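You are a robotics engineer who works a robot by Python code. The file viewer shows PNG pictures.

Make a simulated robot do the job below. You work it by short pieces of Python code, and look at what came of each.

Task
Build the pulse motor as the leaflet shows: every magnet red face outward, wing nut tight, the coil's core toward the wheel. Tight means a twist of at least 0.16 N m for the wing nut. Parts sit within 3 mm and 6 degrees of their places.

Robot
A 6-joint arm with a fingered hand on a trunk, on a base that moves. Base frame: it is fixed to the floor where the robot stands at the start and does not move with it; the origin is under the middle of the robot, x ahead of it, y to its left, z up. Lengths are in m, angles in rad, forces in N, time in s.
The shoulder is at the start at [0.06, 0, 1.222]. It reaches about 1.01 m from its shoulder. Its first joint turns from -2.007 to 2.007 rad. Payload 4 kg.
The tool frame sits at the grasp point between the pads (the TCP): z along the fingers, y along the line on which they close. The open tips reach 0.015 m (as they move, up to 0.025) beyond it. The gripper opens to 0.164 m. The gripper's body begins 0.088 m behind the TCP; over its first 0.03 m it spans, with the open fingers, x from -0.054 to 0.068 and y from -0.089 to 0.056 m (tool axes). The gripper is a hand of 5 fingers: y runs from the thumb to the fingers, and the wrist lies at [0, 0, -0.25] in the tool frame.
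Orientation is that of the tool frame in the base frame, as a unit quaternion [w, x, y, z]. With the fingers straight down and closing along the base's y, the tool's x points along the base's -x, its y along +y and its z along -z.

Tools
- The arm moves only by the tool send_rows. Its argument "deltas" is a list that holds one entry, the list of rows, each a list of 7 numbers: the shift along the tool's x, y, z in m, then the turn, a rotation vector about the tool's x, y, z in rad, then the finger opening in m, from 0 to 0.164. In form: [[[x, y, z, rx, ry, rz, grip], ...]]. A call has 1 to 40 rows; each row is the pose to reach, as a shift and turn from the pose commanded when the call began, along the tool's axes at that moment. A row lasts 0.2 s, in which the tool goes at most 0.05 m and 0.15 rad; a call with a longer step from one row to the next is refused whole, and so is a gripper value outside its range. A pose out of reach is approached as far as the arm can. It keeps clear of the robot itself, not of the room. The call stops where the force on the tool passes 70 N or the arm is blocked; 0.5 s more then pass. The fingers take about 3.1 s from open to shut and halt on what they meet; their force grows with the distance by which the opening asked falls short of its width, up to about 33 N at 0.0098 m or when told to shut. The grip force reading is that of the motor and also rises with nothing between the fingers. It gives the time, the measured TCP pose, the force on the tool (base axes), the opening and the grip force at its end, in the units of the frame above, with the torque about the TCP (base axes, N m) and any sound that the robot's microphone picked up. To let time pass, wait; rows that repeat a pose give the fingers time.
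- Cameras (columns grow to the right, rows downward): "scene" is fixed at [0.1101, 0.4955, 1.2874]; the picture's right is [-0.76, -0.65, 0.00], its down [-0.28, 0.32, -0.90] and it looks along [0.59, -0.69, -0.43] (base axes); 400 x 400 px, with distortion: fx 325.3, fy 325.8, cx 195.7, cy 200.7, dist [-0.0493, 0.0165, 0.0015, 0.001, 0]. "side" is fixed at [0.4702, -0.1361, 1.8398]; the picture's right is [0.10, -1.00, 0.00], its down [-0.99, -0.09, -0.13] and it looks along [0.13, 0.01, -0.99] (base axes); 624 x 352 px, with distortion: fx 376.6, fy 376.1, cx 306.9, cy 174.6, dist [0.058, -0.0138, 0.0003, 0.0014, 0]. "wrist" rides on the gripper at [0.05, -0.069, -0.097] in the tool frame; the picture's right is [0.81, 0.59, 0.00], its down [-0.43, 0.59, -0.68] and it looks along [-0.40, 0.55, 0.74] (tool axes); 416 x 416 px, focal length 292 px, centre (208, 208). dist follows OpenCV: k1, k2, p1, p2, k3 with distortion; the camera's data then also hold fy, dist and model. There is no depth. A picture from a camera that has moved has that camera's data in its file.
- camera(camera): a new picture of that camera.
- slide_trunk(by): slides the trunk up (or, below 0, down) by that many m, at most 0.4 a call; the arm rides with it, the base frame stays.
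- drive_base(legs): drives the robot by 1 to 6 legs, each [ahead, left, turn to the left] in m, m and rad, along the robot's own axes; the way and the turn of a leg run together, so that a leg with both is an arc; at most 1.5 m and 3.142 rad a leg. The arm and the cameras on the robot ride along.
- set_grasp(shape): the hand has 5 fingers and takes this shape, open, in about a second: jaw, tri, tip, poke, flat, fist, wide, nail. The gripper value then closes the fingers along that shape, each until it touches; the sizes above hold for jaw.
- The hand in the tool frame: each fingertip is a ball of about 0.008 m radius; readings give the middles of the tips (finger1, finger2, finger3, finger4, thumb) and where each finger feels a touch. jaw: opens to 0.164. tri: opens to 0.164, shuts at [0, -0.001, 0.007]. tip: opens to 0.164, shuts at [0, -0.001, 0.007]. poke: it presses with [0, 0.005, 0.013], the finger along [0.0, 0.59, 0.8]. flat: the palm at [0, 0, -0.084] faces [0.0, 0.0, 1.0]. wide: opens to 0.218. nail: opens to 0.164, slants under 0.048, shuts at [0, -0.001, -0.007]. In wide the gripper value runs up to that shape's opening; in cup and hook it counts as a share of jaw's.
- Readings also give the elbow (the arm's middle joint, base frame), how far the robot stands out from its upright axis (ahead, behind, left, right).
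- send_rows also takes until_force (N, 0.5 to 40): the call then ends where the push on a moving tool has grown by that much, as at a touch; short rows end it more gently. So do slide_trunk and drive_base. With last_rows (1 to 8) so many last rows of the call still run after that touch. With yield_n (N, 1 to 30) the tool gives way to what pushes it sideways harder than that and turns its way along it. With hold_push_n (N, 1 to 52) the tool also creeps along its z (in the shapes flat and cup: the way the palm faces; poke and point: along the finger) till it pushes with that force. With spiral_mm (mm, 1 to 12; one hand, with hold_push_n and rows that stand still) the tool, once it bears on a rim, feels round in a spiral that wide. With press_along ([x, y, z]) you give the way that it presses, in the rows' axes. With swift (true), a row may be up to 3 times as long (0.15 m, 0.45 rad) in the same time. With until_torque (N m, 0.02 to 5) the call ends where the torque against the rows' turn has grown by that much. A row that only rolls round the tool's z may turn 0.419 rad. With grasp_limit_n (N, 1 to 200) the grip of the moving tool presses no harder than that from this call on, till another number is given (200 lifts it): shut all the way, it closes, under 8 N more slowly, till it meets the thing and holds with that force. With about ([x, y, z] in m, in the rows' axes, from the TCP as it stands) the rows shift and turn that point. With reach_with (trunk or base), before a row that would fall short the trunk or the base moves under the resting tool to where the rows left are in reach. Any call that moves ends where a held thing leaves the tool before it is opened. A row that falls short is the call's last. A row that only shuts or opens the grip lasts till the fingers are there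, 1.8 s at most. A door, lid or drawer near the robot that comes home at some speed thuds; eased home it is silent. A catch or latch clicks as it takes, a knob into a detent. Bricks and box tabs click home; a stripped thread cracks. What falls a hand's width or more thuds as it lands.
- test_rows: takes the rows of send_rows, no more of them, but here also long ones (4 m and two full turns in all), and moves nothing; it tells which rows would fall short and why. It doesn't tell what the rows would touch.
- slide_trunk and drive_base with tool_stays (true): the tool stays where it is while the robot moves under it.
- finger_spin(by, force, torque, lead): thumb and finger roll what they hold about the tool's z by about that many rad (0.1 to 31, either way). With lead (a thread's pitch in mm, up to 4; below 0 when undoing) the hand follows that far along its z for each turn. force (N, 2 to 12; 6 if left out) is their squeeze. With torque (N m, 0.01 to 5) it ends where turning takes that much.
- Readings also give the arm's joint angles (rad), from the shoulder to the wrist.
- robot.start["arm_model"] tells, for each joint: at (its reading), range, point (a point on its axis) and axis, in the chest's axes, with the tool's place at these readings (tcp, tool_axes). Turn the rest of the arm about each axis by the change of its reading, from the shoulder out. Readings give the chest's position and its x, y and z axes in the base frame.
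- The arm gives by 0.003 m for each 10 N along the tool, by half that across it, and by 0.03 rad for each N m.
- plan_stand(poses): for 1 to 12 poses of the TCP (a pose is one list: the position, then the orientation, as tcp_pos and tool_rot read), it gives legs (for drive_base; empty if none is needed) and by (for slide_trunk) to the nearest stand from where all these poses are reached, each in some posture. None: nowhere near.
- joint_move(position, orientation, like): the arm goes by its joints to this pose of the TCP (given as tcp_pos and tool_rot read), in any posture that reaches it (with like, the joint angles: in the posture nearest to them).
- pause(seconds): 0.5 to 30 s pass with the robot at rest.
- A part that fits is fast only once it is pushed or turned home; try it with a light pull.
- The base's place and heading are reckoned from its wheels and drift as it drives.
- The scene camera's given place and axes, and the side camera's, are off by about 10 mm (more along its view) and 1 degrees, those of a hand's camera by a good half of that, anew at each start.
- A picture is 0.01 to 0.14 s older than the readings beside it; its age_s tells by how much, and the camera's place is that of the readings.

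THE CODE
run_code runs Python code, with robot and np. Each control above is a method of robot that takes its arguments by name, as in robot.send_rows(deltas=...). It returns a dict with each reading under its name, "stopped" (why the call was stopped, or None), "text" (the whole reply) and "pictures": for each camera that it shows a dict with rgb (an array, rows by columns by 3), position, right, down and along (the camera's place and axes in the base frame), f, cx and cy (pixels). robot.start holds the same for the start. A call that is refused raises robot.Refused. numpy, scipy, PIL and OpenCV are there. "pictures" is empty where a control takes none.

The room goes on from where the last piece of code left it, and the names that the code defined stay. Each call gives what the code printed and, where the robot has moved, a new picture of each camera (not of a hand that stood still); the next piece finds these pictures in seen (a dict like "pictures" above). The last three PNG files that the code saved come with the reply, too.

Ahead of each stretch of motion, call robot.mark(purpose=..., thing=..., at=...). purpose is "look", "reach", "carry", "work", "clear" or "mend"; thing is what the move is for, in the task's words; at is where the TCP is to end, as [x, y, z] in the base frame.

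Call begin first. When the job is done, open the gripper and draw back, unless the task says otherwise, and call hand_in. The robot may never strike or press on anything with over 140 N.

Request:
begin()

```text
The code runs in /workdir/runs/start0.
time: 0.0
tcp_pos: [0.3525, -0.3804, 1.1136]
tool_rot: [0.0, 0.0, 1.0, 0.0]
ft_force: [-0.4, -0.4, 0.8]
ft_torque: [-0.02, 0.01, 0.01]
gripper_width: 0.1638
finger_force: 0.0
shape: jaw
fingertips: [[0.085, -0.0288, 0.0075], [0.053, 0.0729, 0.0068], [-0.0533, 0.0724, 0.0067], [-0.0843, -0.0277, 0.0072], [0.001, -0.0903, 0.0069]]
joint angles: [0.918, 0.239, 0.0, 1.92, 0.0, 0.984, -2.489]
elbow: [0.1327, -0.0952, 1.5555]
trunk travel left (down, up): [-0.75, 0.24]
robot x, y, heading: [0.0017, 0.0004, -0.001]
stands out: [0.449, 0.308, 0.308, 0.48]
chest position: [0.0006, -0.0006, 1.2232]
chest axes: [[1.0, 0.0, -0.0006], [0.0, 1.0, 0.0004], [0.0006, -0.0004, 1.0]]
at 0 s; pictures: scene, wrist, side
```

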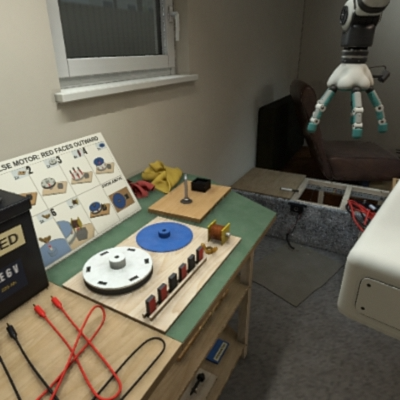

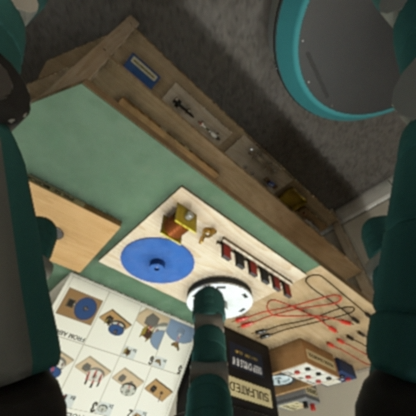

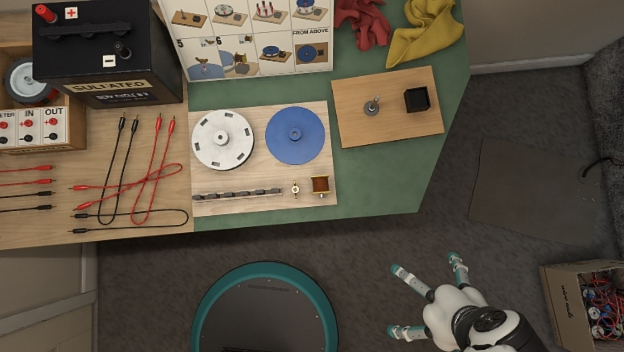

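```python
from PIL import Image
import cv2, os
print(robot.start.keys())
print(robot.start['text'])
print(robot.start['arm_model'])
P=robot.start['pictures']
for k,v in P.items():
    print(k,{a:b for a,b in v.items() if a!='rgb'}, v['rgb'].shape)
def crop(img,box,s,name):
    x0,y0,x1,y1=box
    c=cv2.resize(img[y0:y1,x0:x1],None,fx=s,fy=s,interpolation=cv2.INTER_CUBIC)
    Image.fromarray(c).save(name)
crop(P['scene']['rgb'],(0,120,260,350),5,'a.png')
crop(P['side']['rgb'],(170,0,470,230),5,'b.png')
crop(P['wrist']['rgb'],(20,170,320,416),5,'c.png')
```

```text
dict_keys(['stopped', 'text', 'time', 'tcp_pos', 'tool_rot', 'ft_force', 'ft_torque', 'gripper_width', 'finger_force', 'shape', 'fingertips', 'joint angles', 'elbow', 'trunk travel left (down, up)', 'robot x, y, heading', 'stands out', 'chest position', 'chest axes', 'pictures', 'arm_model'])
time: 0.0
tcp_pos: [0.3525, -0.3804, 1.1136]
tool_rot: [0.0, 0.0, 1.0, 0.0]
ft_force: [-0.4, -0.4, 0.8]
ft_torque: [-0.02, 0.01, 0.01]
gripper_width: 0.1638
finger_force: 0.0
shape: jaw
fingertips: [[0.085, -0.0288, 0.0075], [0.053, 0.0729, 0.0068], [-0.0533, 0.0724, 0.0067], [-0.0843, -0.0277, 0.0072], [0.001, -0.0903, 0.0069]]
joint angles: [0.918, 0.239, 0.0, 1.92, 0.0, 0.984, -2.489]
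elbow: [0.1327, -0.0952, 1.5555]
trunk travel left (down, up): [-0.75, 0.24]
robot x, y, heading: [0.0017, 0.0004, -0.001]
stands out: [0.449, 0.308, 0.308, 0.48]
chest position: [0.0006, -0.0006, 1.2232]
chest axes: [[1.0, 0.0, -0.0006], [0.0, 1.0, 0.0004], [0.0006, -0.0004, 1.0]]
{'at': [0.91735, 0.23859, 0.0, 1.91934, -0.00017, 0.98367, -2.48797], 'range': [[-1.95477, 1.95477], [-0.31416, 2.70526], [0.0, 0.0], [0.03491, 2.56563], [-2.86234, 2.86234], [-1.41372, 1.41372], [-3.00197, 3.00197]], 'point': [[0.0593, 0.0005, -0.0996], [0.0592, 0.0005, 0.0004], [0.0744, -0.0193, 0.1032], [0.1327, -0.0956, 0.334], [0.2113, -0.1983, 0.2949], [0.3506, -0.38, 0.1428], [0.3506, -0.3801, 0.0728]], 'axis': [[0.0006, -0.0004, -1.0], [0.794, 0.6079, 0.0002], [0.0, 0.0, 0.0], [0.794, 0.6079, 0.0002], [0.5065, -0.6613, -0.5533], [0.7939, 0.608, 0.0001], [0.0005, -0.0005, -1.0]], 'slides': [False, False, False, False, False, False, False], 'tcp': [0.3507, -0.3802, -0.1072], 'tool_axes': [[-1.0, 0.0, -0.0005], [0.0, 1.0, -0.0005], [0.0005, -0.0005, -1.0]]}
scene {'position': array([0.1101, 0.4955, 1.2874]), 'right': array([-0.759 , -0.6511,  0.    ]), 'down': array([-0.2773,  0.3232, -0.9048]), 'along': array([ 0.5891, -0.6867, -0.4259]), 'f': 325.3, 'cx': 195.7, 'cy': 200.7, 'fy': 325.8, 'dist': array([-0.0493,  0.0165,  0.0015,  0.001 ,  0.    ]), 'model': 'radial', 'age_s': 0.057} (400, 400, 3)
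wrist {'position': array([ 0.2992, -0.4508,  1.2101]), 'right': array([-0.8092,  0.5875,  0.0019]), 'down': array([0.4331, 0.5943, 0.6776]), 'along': array([ 0.397 ,  0.5492, -0.7354]), 'f': 291.5, 'cx': 208.0, 'cy': 208.0, 'age_s': 0.017} (416, 416, 3)
side {'position': array([ 0.4702, -0.1361,  1.8398]), 'right': array([ 0.0957, -0.9954,  0.    ]), 'down': array([-0.9868, -0.0949, -0.1315]), 'along': array([ 0.1309,  0.0126, -0.9913]), 'f': 376.6, 'cx': 306.9, 'cy': 174.6, 'fy': 376.1, 'dist': array([ 0.058 , -0.0138,  0.0003,  0.0014,  0.    ]), 'model': 'radial', 'age_s': 0.073} (352, 624, 3)
at 0 s; pictures: a.png, b.png, c.png
```

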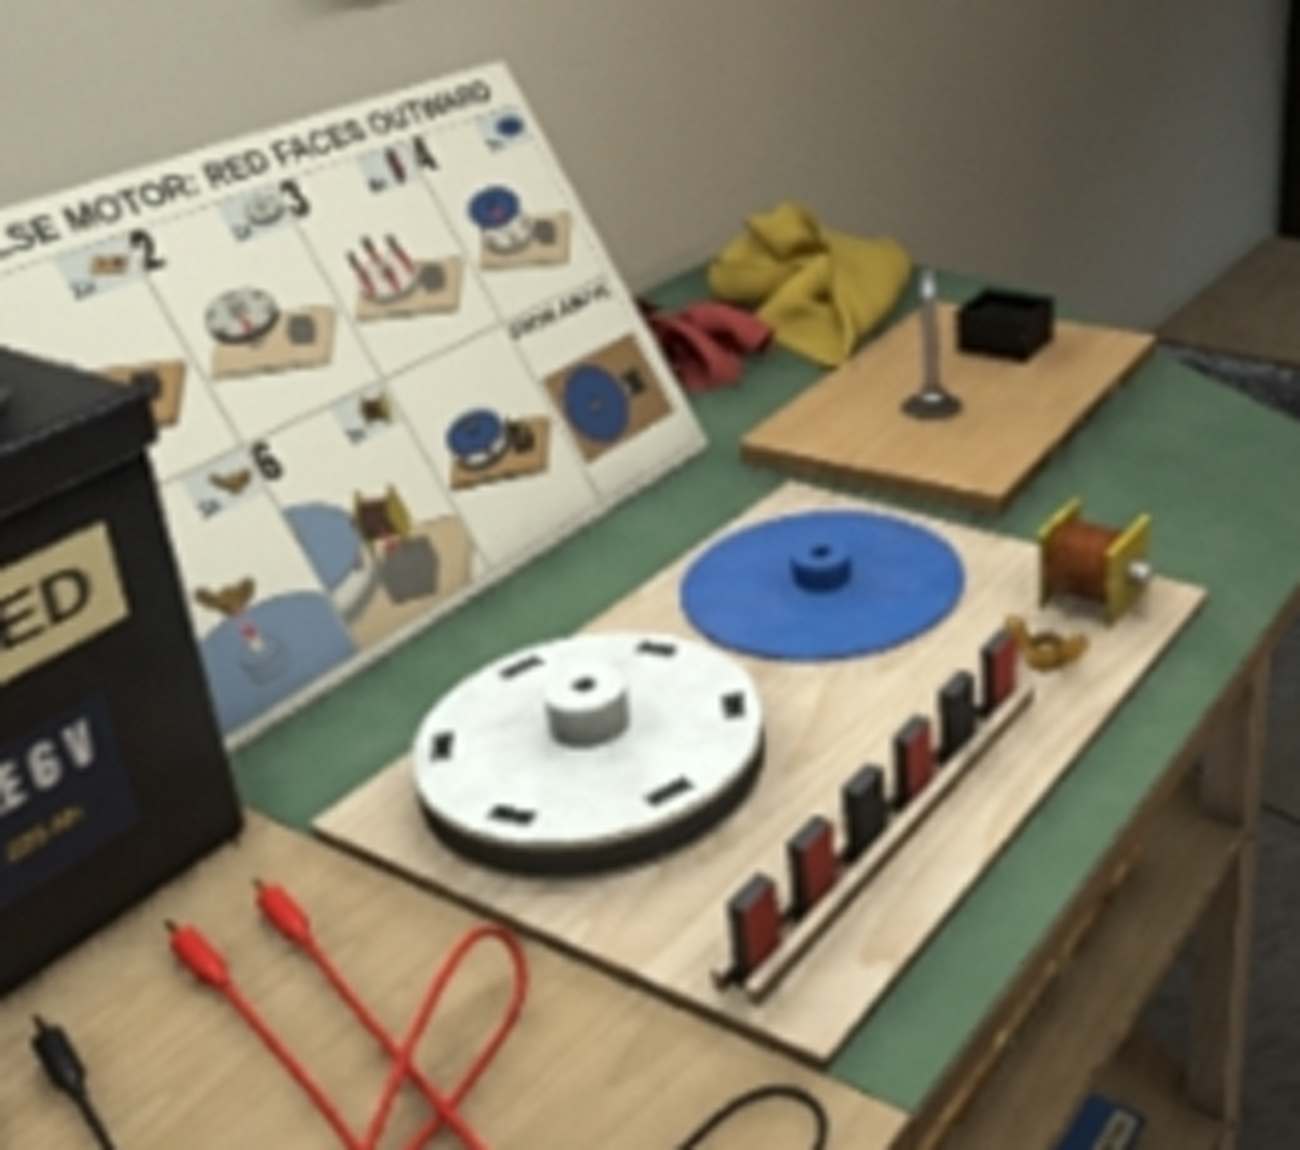

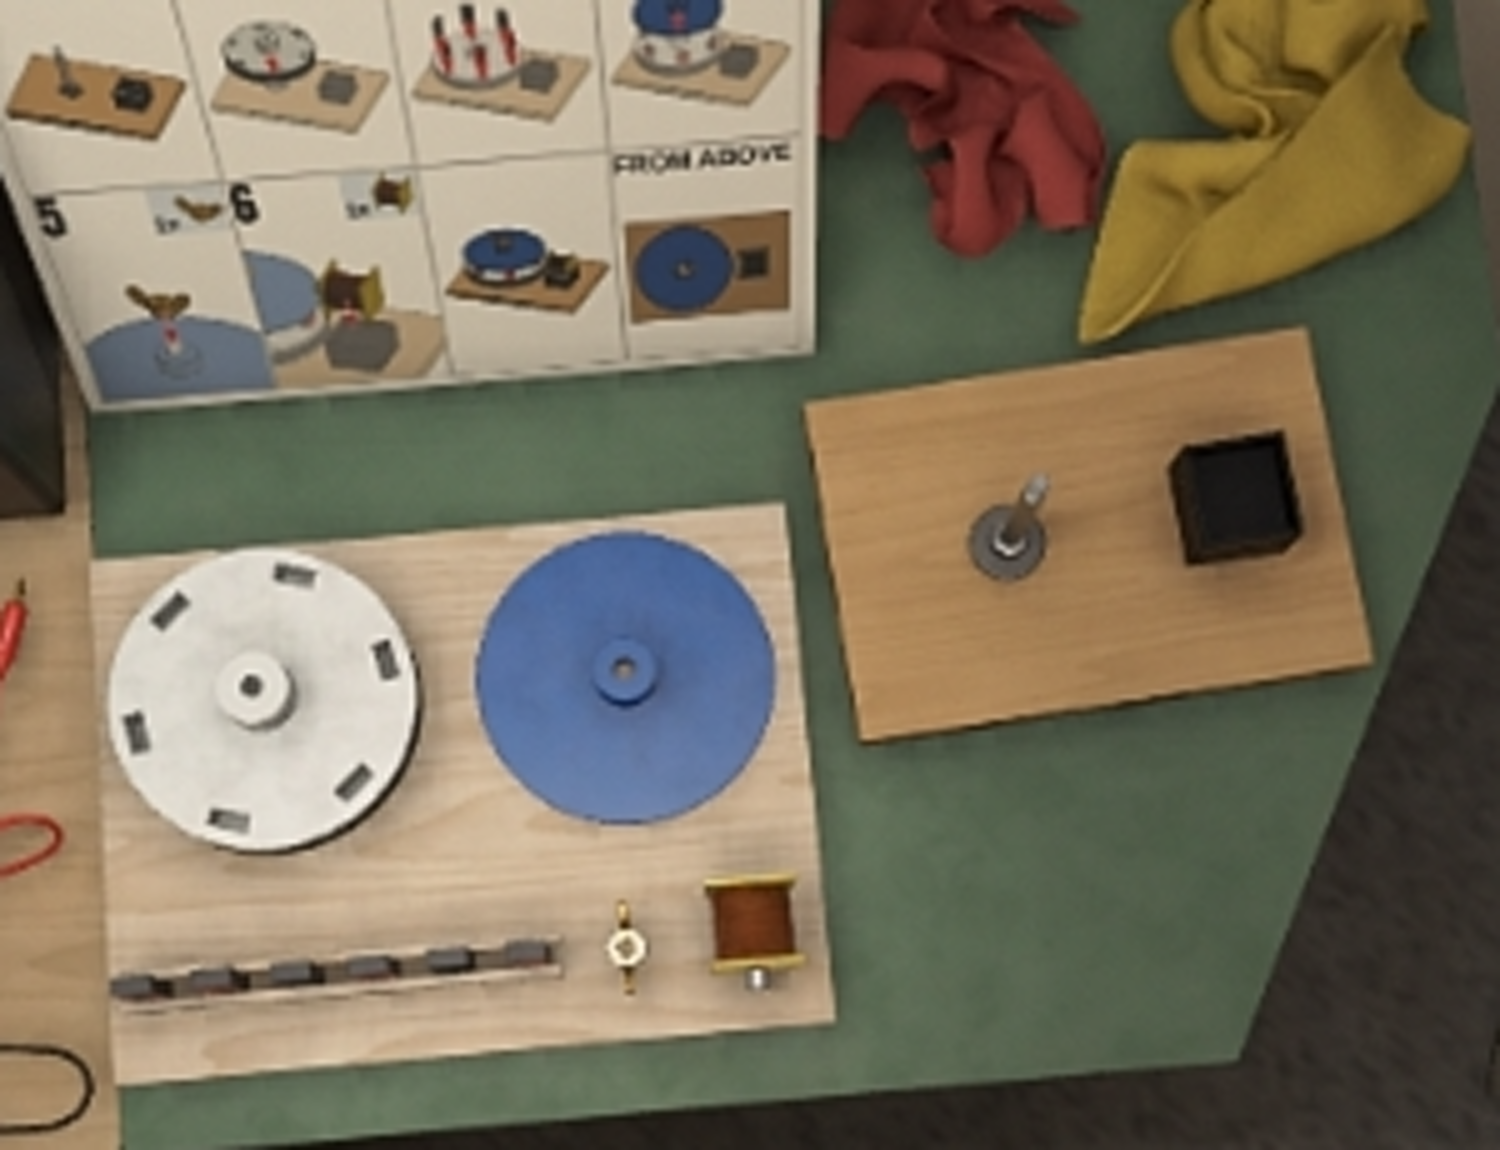

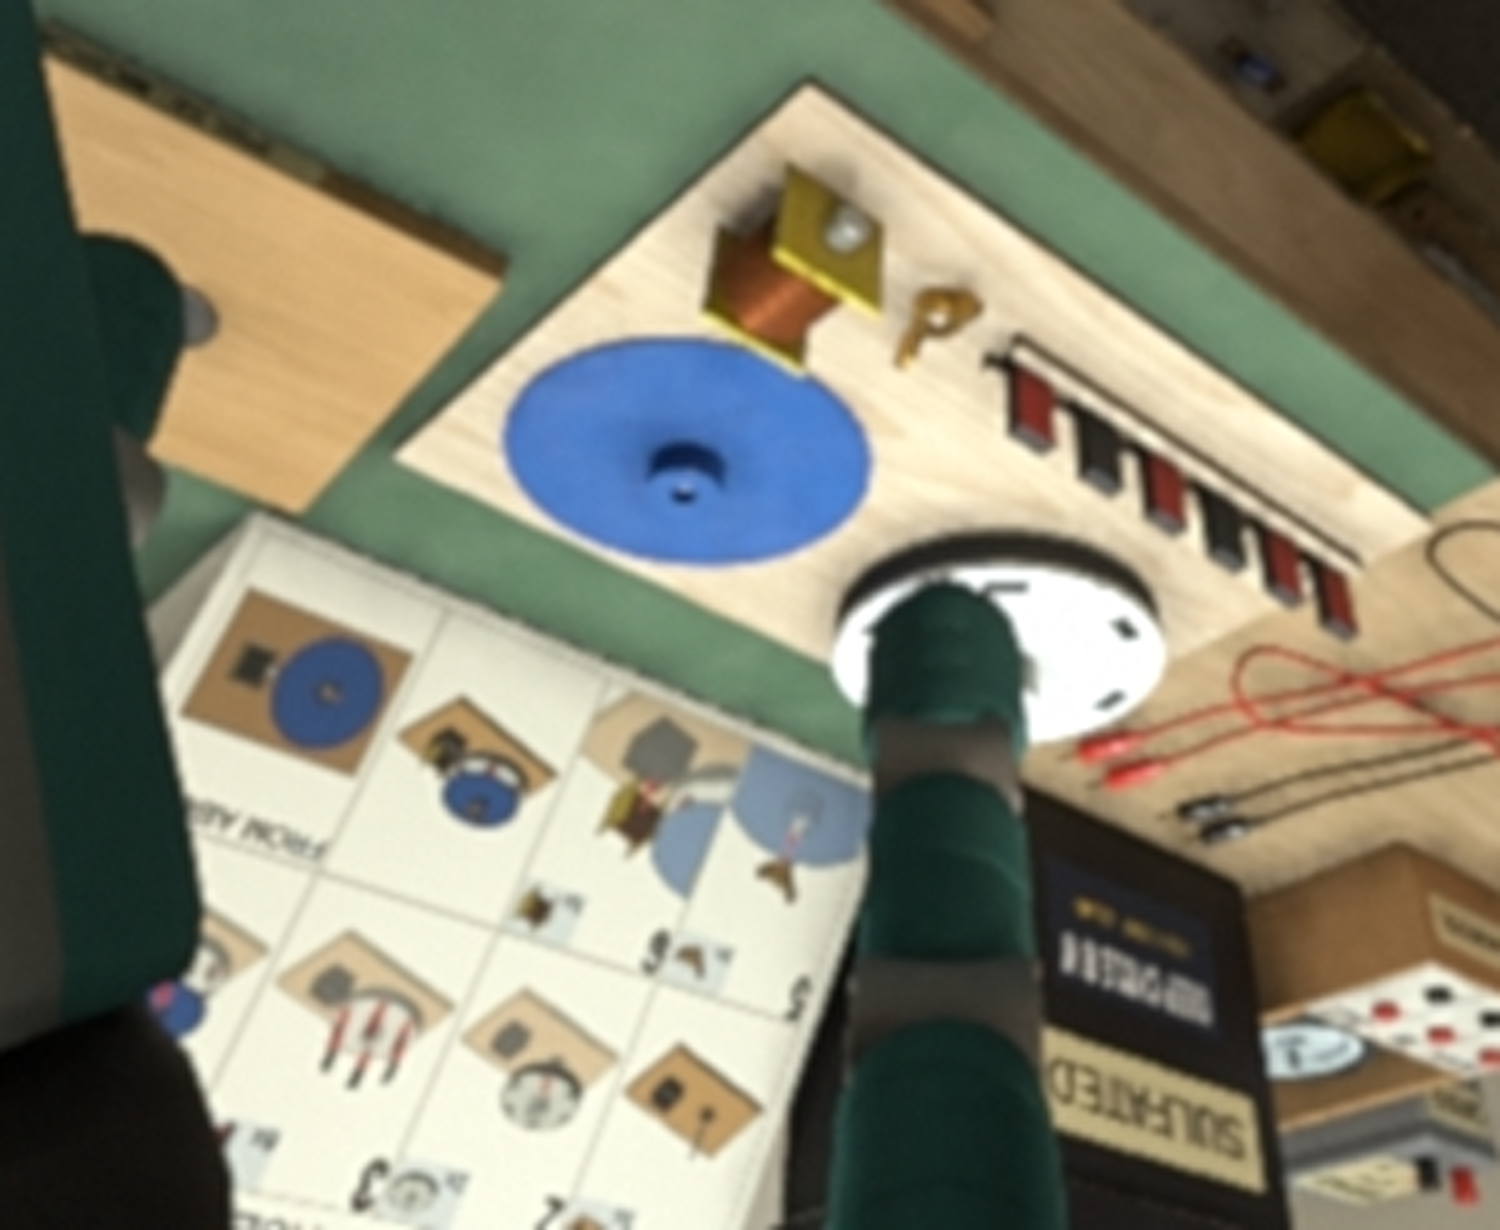

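```python
from scipy.spatial.transform import Rotation as Rot
from scipy.optimize import least_squares
np.set_printoptions(precision=4,suppress=True,linewidth=160)
def camR(c): return np.array([c['right'],c['down'],c['along']],float)
def camK(c): return np.array([[c['f'],0,c['cx']],[0,c.get('fy',c['f']),c['cy']],[0,0,1.]])
def camD(c): return np.array(c.get('dist',np.zeros(5)),float)
def proj(c,X):
    X=np.atleast_2d(np.array(X,float))
    Y=(X-c['position'])@camR(c).T
    x=Y[:,0]/Y[:,2]; y=Y[:,1]/Y[:,2]
    k1,k2,p1,p2,k3=camD(c)
    r2=x*x+y*y; d=1+k1*r2+k2*r2**2+k3*r2**3
    xd=x*d+2*p1*x*y+p2*(r2+2*x*x); yd=y*d+p1*(r2+2*y*y)+2*p2*x*y
    K=camK(c)
    return np.stack([K[0,0]*xd+K[0,2],K[1,1]*yd+K[1,2]],1)
def ray(c,uv):
    p=cv2.undistortPoints(np.array(uv,float).reshape(-1,1,2),camK(c),camD(c)).reshape(-1,2)
    d=np.c_[p,np.ones(len(p))]@camR(c)
    return d/np.linalg.norm(d,axis=1,keepdims=True)
def onz(c,uv,z):
    d=ray(c,uv); t=(z-c['position'][2])/d[:,2]
    return c['position']+d*t[:,None]
def tri(obs):
    A=np.zeros((3,3));b=np.zeros(3)
    for c,uv in obs:
        d=ray(c,uv)[0]; M=np.eye(3)-np.outer(d,d); A+=M; b+=M@c['position']
    X=np.linalg.solve(A,b)
    return X,[ (proj(c,X)[0]-np.array(uv)).round(1) for c,uv in obs]
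ims={}
for cam in ['scene','side','wrist']:
    L=[robot.camera(camera=cam) for i in range(6)]
    A=np.array([l['pictures'][cam]['rgb'] for l in L],float)
    print(cam,A.std(0).mean(),L[-1]['time'] if 'time' in L[-1] else L[-1]['text'])
    ims[cam]=A.mean(0)
print(L[-1].keys(), L[-1]['text'])
```

```text
scene 0.6765975611014512 taken
side 0.6629648542876755 taken
wrist 4.586602212946359 taken
dict_keys(['stopped', 'text', 'taken', 'pictures']) taken
at 0 s; pictures: none, as the robot has not moved
```

```python
def avg(cam,n=6):
    L=[robot.camera(camera=cam)['pictures'][cam] for i in range(n)]
    c=dict(L[-1]); c['rgb']=np.mean([l['rgb'] for l in L],0); return c
def zoom(c,box,s,name,gamma=1.0,pts=None,lines=None,step=10,gain=1.0):
    img=c['rgb'] if isinstance(c,dict) else c
    x0,y0,x1,y1=box
    a=np.clip(gain*255*(np.clip(img[y0:y1,x0:x1].astype(np.float32),0,255)/255)**gamma,0,255)
    a=np.clip(cv2.resize(a,None,fx=s,fy=s,interpolation=cv2.INTER_CUBIC),0,255).astype(np.uint8).copy()
    f=lambda u,v:(int(round((u-x0+.5)*s-.5)),int(round((v-y0+.5)*s-.5)))
    for u in range((x0//step+1)*step,x1,step):
        X=f(u,0)[0]; cv2.line(a,(X,0),(X,8),(255,255,0),1); cv2.putText(a,str(u),(X-12,22),0,0.45,(255,255,0),1)
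    for v in range((y0//step+1)*step,y1,step):
        Y=f(0,v)[1]; cv2.line(a,(0,Y),(8,Y),(255,255,0),1); cv2.putText(a,str(v),(10,Y+5),0,0.45,(255,255,0),1)
    if pts is not None:
        for u,v in pts: cv2.drawMarker(a,f(u,v),(255,0,255),cv2.MARKER_CROSS,9,1)
    if lines is not None:
        for l in lines:
            cv2.polylines(a,[np.array([f(u,v) for u,v in l],np.int32)],False,(0,255,255),1,cv2.LINE_AA)
    Image.fromarray(a).save(name)
    return a
S0={k:avg(k,12) for k in ['scene','side','wrist']}
zoom(S0['side'],(185,95,345,225),9,'a.png')
zoom(S0['scene'],(55,205,245,340),8,'b.png',gamma=0.8)
zoom(S0['side'],(325,55,455,155),10,'c.png',gamma=0.6)
```

```text
at 0 s; pictures: a.png, b.png, c.png
```

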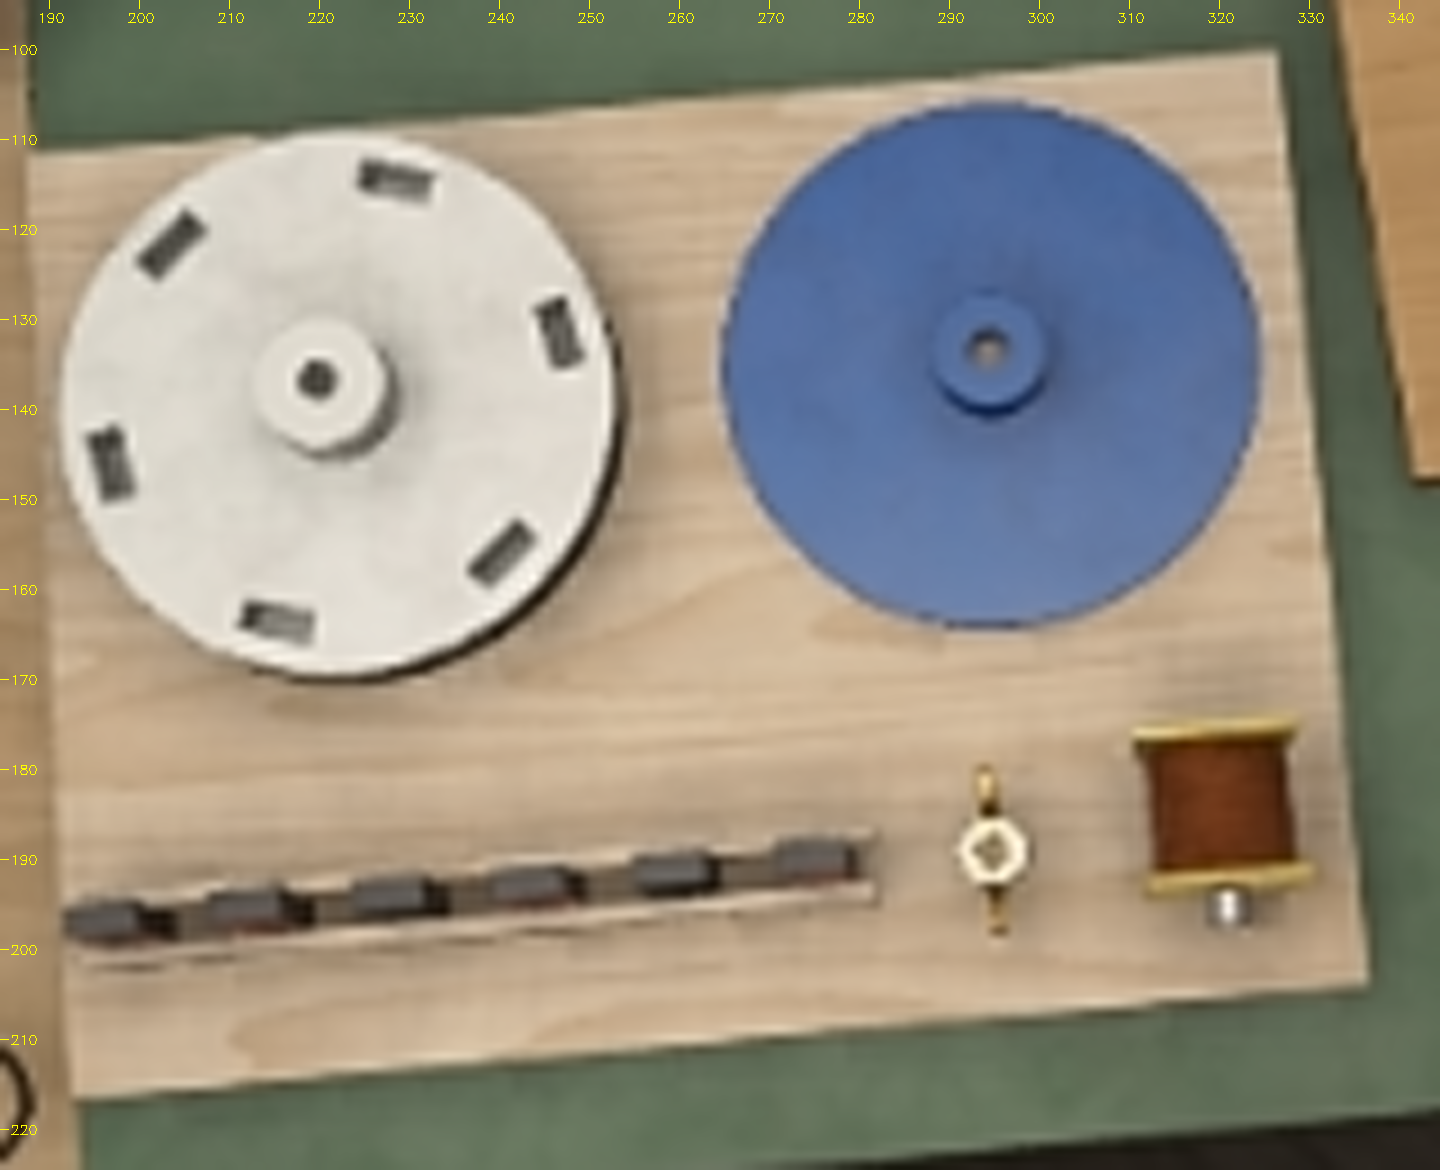

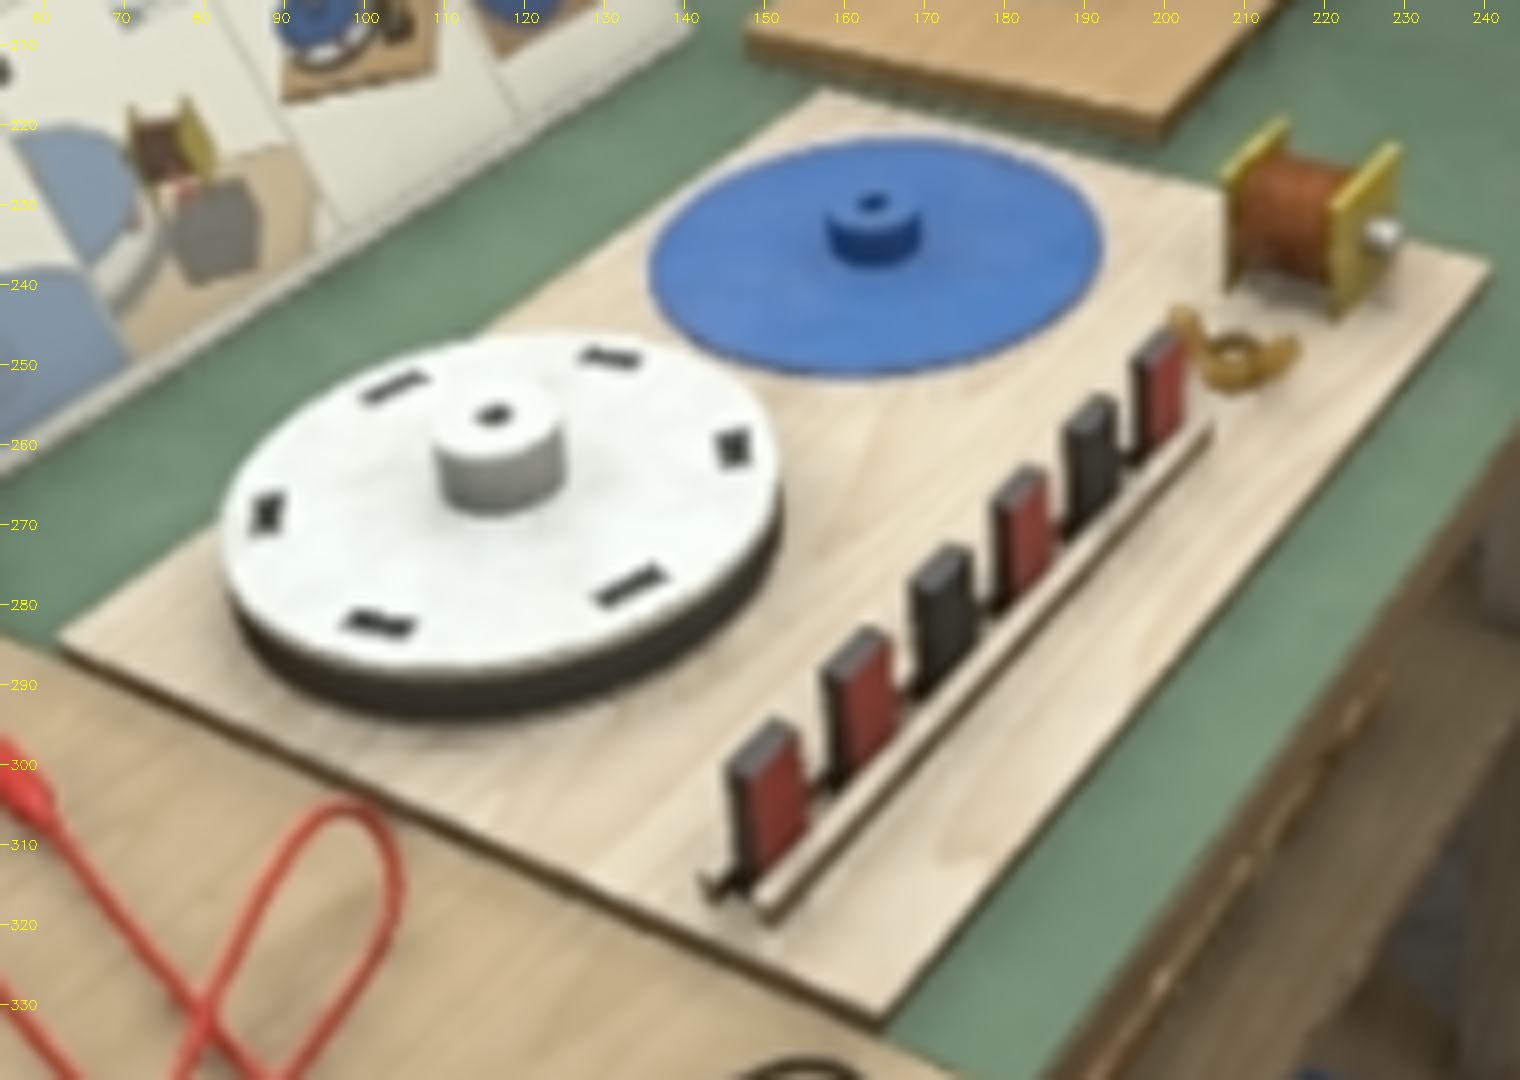

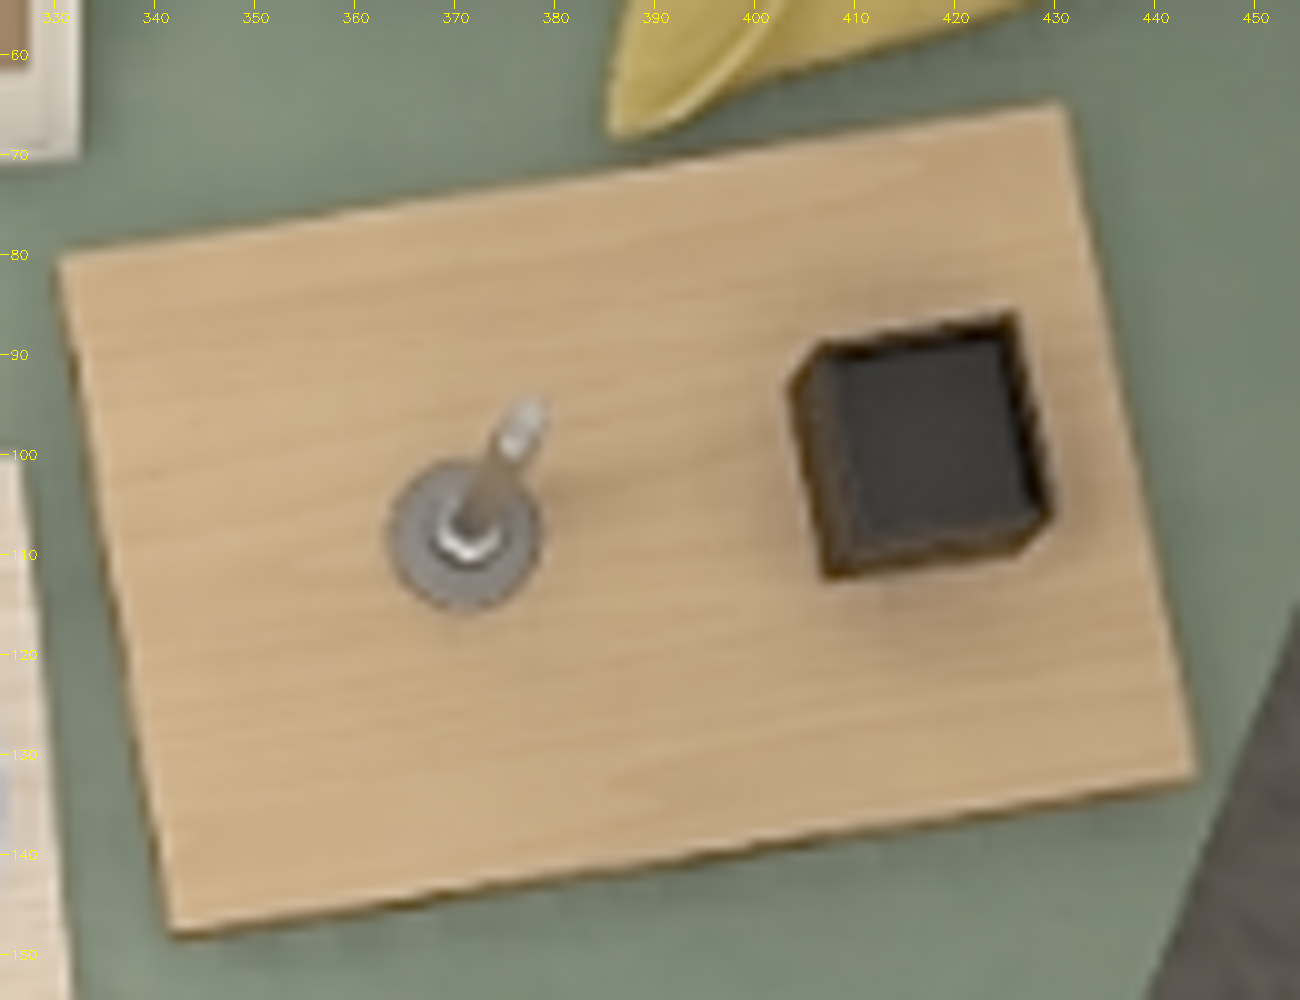

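```python
zoom(S0['scene'],(140,165,240,230),14,'a.png',gamma=0.6)
zoom(S0['wrist'],(20,175,320,325),5,'b.png',gamma=0.9)
zoom(S0['side'],(370,235,550,352),8,'c.png',gamma=0.8)
```

```text
at 0 s; pictures: a.png, b.png, c.png
```

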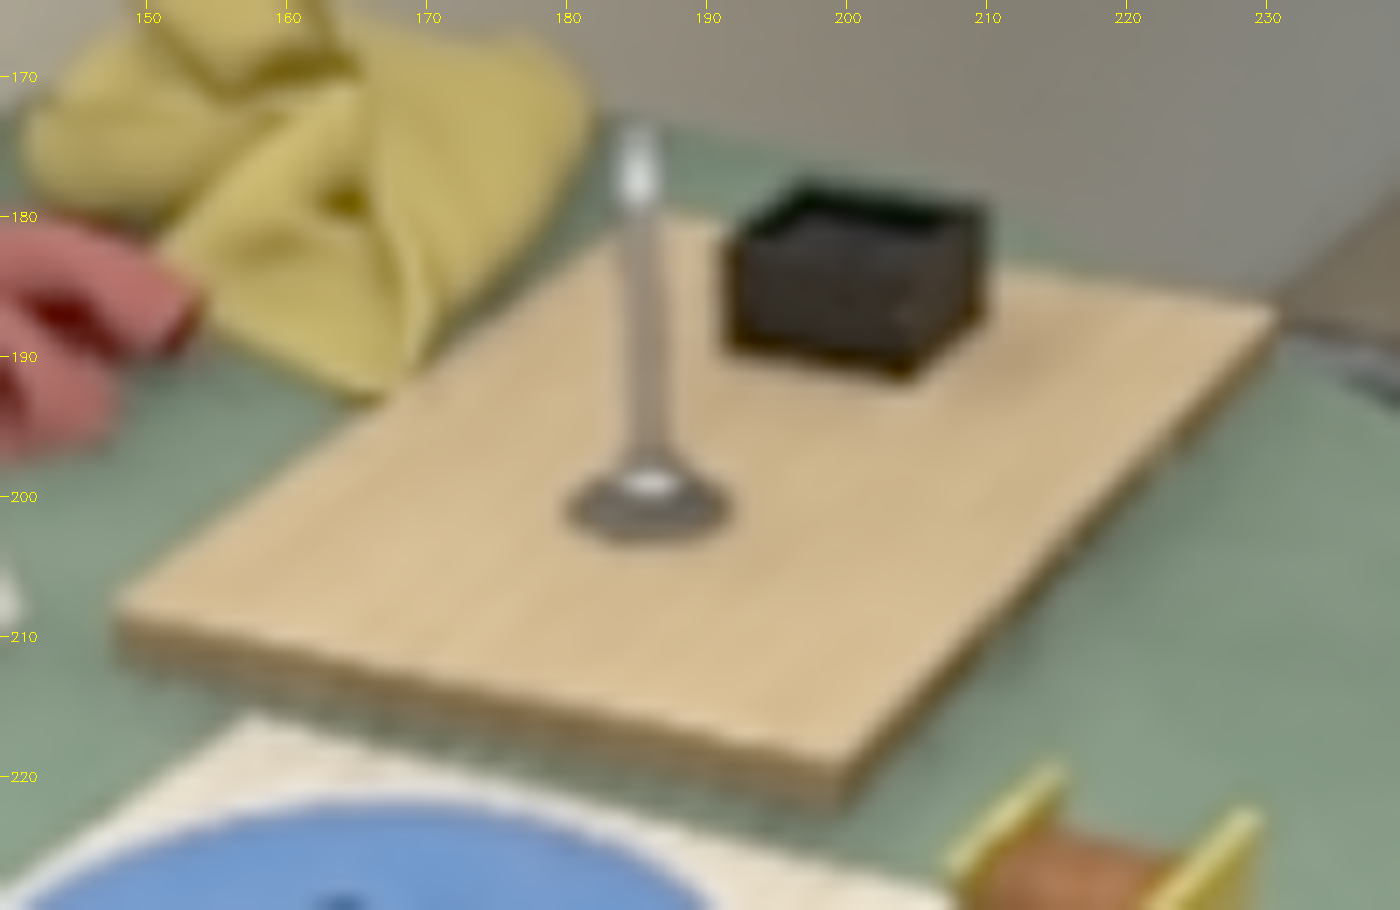

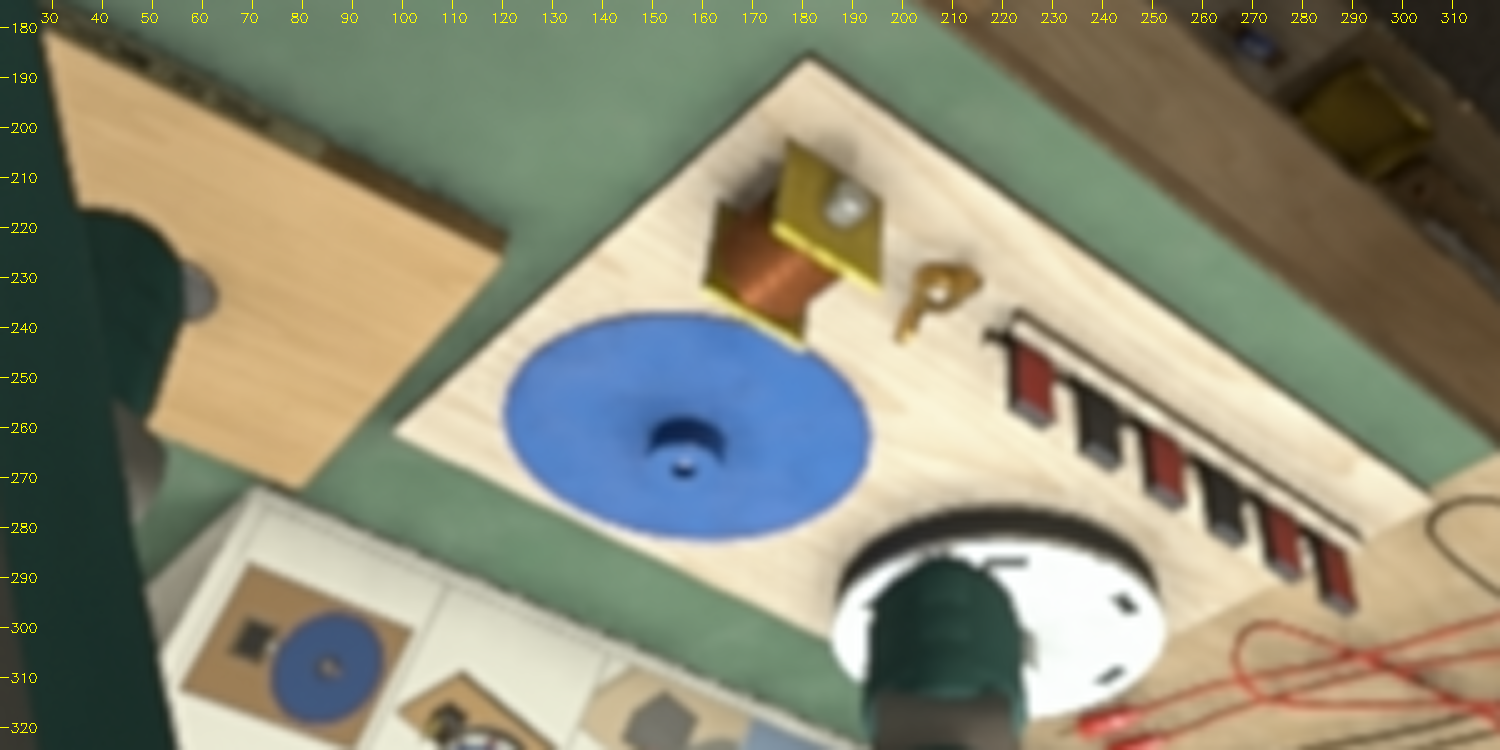

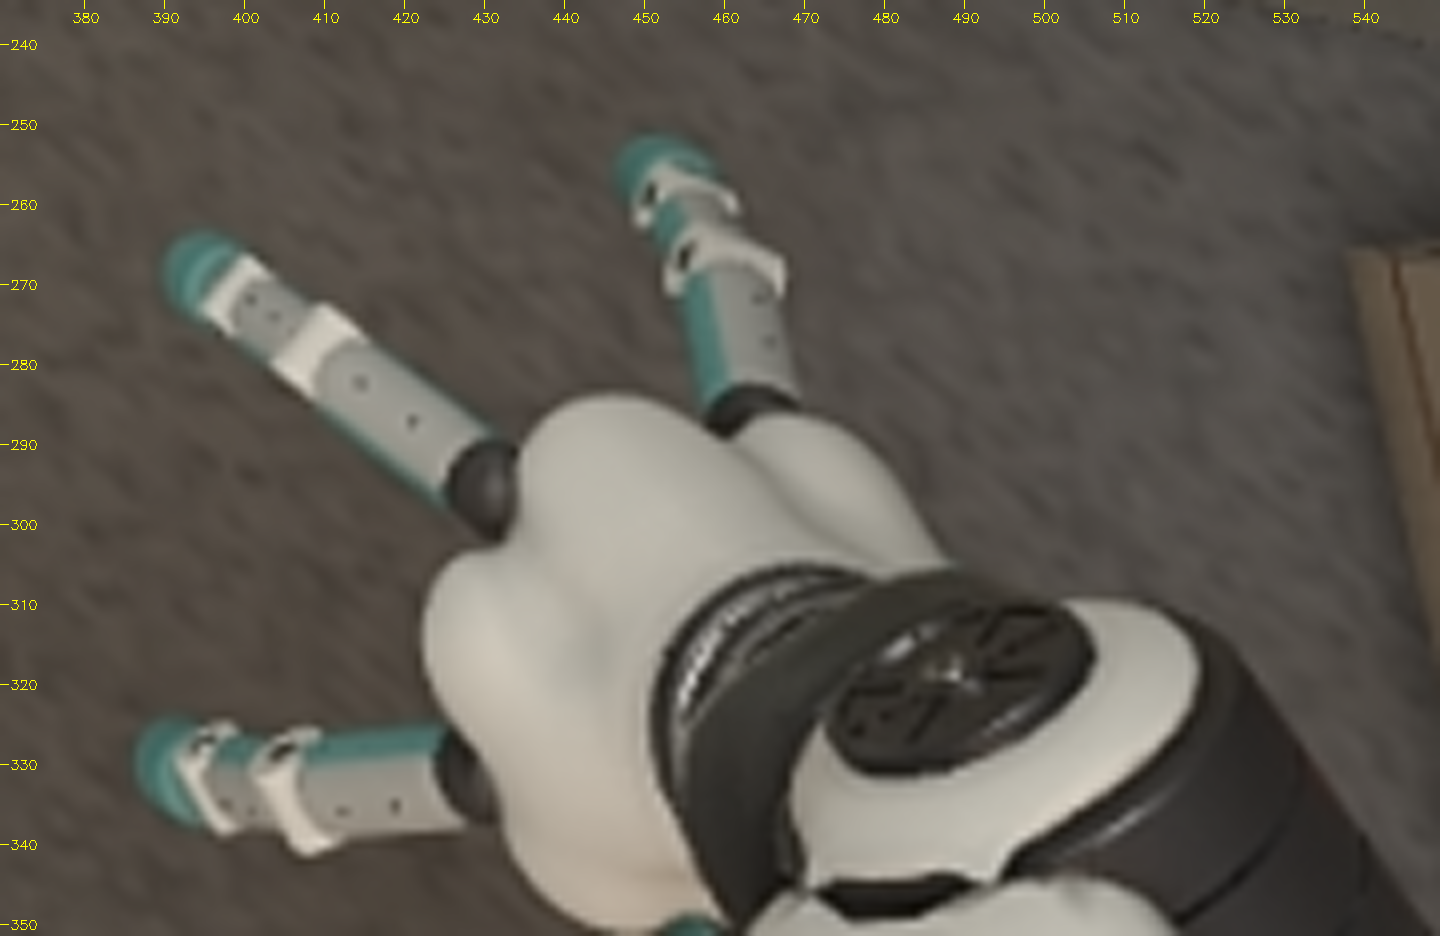

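```python
def Z(box0,s,d): return {k:(box0[0]+(v[0]+.5)/s-.5, box0[1]+(v[1]+.5)/s-.5) for k,v in d.items()}
side_o=Z((185,95),9,dict(tFR=(1277,50),tNR=(1368,984),tNL=(74,1100),tFL=(25,156),whub=(317,379),lhub=(988,348),
 sA=(396,181),sB=(559,333),sC=(502,553),sD=(277,622),sE=(111,464),sF=(172,245),
 m1=(104,917),m2=(247,905),m3=(391,894),m4=(531,883),m5=(671,871),m6=(812,858),nut=(992,850),
 cFL=(1134,738),cFR=(1297,727),cNL=(1146,885),cNR=(1313,873)))
side_o.update(Z((325,55),10,dict(bFL=(59,258),bFR=(1063,101),bNR=(1197,773),bNL=(172,930),shb=(465,535),sht=(531,408))))
scene_o=Z((55,205),8,dict(tFR=(826,88),tNR=(1492,265),tNL=(880,1013),tFL=(58,636),whub=(494,415),lhub=(873,203),
 sA=(395,387),sB=(610,358),sC=(733,448),sD=(631,586),sE=(379,624),sF=(267,513),
 m1=(762,745),m2=(857,650),m3=(942,565),m4=(1019,485),m5=(1090,412),m6=(1157,345),nut=(1234,352),
 cFL=(1226,175),cFR=(1283,121),cNL=(1336,208),cNR=(1395,146)))
scene_o.update(Z((140,165),14,dict(bFL=(115,603),bNL=(842,765),bNR=(1280,315),bFR=(655,205),shb=(649,507),sht=(637,130))))
wr_o=Z((20,175),5,dict(tNR=(809,57),tFR=(393,431),tNL=(1432,495),lhub=(684,470),bNL=(503,259),bFL=(301,489),
 m6=(1032,415),m5=(1100,458),m4=(1163,497),m3=(1224,535),m2=(1282,571),m1=(1337,605),cNR=(775,228),cNL=(880,290),cFR=(704,286),cFL=(803,348)))
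for k in side_o:
    o=[(S0['side'],side_o[k]),(S0['scene'],scene_o[k])]
    if k in wr_o:o.append((S0['wrist'],wr_o[k]))
    print(k,*tri(o))
def q2R(q): return Rot.from_quat([q[1],q[2],q[3],q[0]]).as_matrix()
def R2q(R):
    x,y,z,w=Rot.from_matrix(R).as_quat(); return [w,x,y,z]
r0=robot.start
R0=q2R(r0['tool_rot']); p0=np.array(r0['tcp_pos'])
tips=p0+np.array(r0['fingertips'])@R0.T
print(proj(S0['side'],tips)); print(proj(S0['scene'],tips)); print(proj(S0['wrist'],tips))
zoom(S0['scene'],(295,60,400,150),10,'a.png',pts=proj(S0['scene'],tips))
zoom(S0['side'],(370,235,550,352),8,'c.png',gamma=0.8,pts=proj(S0['side'],tips))
zoom(S0['wrist'],(0,0,416,416),3,'b.png',gamma=0.7,pts=proj(S0['wrist'],tips))
```

```text
tFR [ 0.8332 -0.1538  0.7842] [array([-1.5, -0.6]), array([ 0.2, -1.4]), array([ 0.4, -2.3])]
tNR [ 0.5364 -0.2096  0.786 ] [array([-1.2, -0.6]), array([ 1.1, -0.1]), array([-1. , -0.3])]
tNL [0.46   0.1823 0.7883] [array([-1. ,  0.6]), array([-0.2, -1.1]), array([-0.6, -0.9])]
tFL [0.7591 0.2386 0.7754] [array([0.4, 0.5]), array([-0.7, -0.2])]
whub [0.6848 0.1237 0.8289] [array([0.1, 0.2]), array([-0.3, -0. ])]
lhub [ 0.7202 -0.0722  0.8075] [array([-1.6, -0.3]), array([ 0.2, -1.4]), array([-0.1, -2.1])]
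sA [0.756  0.1137 0.8021] [array([0.2, 0.2]), array([-0.3, -0.1])]
sB [0.7127 0.0576 0.8038] [array([-0. , -0.1]), array([0.1, 0. ])]
sC [0.6412 0.0666 0.8061] [array([-0. , -0.1]), array([0.1, 0. ])]
sD [0.6124 0.1322 0.8068] [array([0.1, 0.1]), array([-0.2, -0. ])]
sE [0.6565 0.1893 0.8047] [array([0.3, 0.3]), array([-0.5, -0.1])]
sF [0.7281 0.1802 0.803 ] [array([0.3, 0.3]), array([-0.4, -0.1])]
m1 [0.5144 0.1683 0.8342] [array([-1.5,  0.6]), array([-0.4, -1.9]), array([-0.6, -1.9])]
m2 [0.5224 0.1269 0.8338] [array([-1.4,  0.4]), array([-0.3, -1.7]), array([-0.5, -1.8])]
m3 [0.5304 0.0856 0.8331] [array([-1.5,  0.1]), array([ 0. , -1.5]), array([-0.5, -1.8])]
m4 [0.5383 0.0446 0.8328] [array([-1.4, -0.1]), array([ 0.3, -1.2]), array([-0.4, -1.6])]
m5 [0.546  0.0038 0.8329] [array([-1.5, -0.2]), array([ 0.5, -1.1]), array([-0.5, -1.5])]
m6 [ 0.5539 -0.0374  0.8326] [array([-1.5, -0.2]), array([ 0.5, -0.9]), array([-0.7, -1.4])]
nut [ 0.5658 -0.0923  0.7942] [array([-0.2, -0.4]), array([0.5, 0.1])]
cFL [ 0.5995 -0.1298  0.837 ] [array([-1.4, -0.6]), array([ 0.6, -0.7]), array([-0.4, -1.4])]
cFR [ 0.6089 -0.1772  0.8349] [array([-1.6, -1. ]), array([ 1.1, -0.5]), array([-0.5, -1.3])]
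cNL [ 0.5563 -0.1373  0.8361] [array([-1.5, -0.7]), array([ 0.9, -0.5]), array([-0.7, -1.1])]
cNR [ 0.5657 -0.1861  0.8365] [array([-1.5, -1.1]), array([ 1.1, -0.6]), array([-0.3, -1.3])]
bFL [ 0.8888 -0.1591  0.7953] [array([-1.7, -0.5]), array([ 0.1, -1.7]), array([ 0.4, -2.9])]
bFR [ 0.967  -0.4477  0.7869] [array([-0.6, -1. ]), array([0.7, 0.2])]
bNR [ 0.7714 -0.4956  0.7896] [array([-0.7, -1.3]), array([1.1, 0.1])]
bNL [ 0.6959 -0.209   0.7944] [array([-1.5, -0.6]), array([ 0.4, -0.9]), array([-0.1, -1.9])]
shb [ 0.8216 -0.2853  0.7894] [array([-0.7, -1.1]), array([1. , 0.2])]
sht [ 0.8233 -0.2849  0.8918] [array([-0.8, -1.3]), array([1.1, 0.2])]
[[446.094  351.9495]
 [390.7819 327.0599]
 [394.3521 267.8645]
 [448.6949 256.714 ]
 [481.6971 307.607 ]]
[[385.7078 131.2372]
 [360.2933 136.2476]
 [315.7593 129.0286]
 [318.9904 121.4426]
 [357.8893 122.3133]]
[[375.6682   8.1291]
 [365.721  236.808 ]
 [204.2024 298.5844]
 [ 44.7093 235.7715]
 [ 23.9884   6.9127]]
at 0 s; pictures: a.png, c.png, b.png
```

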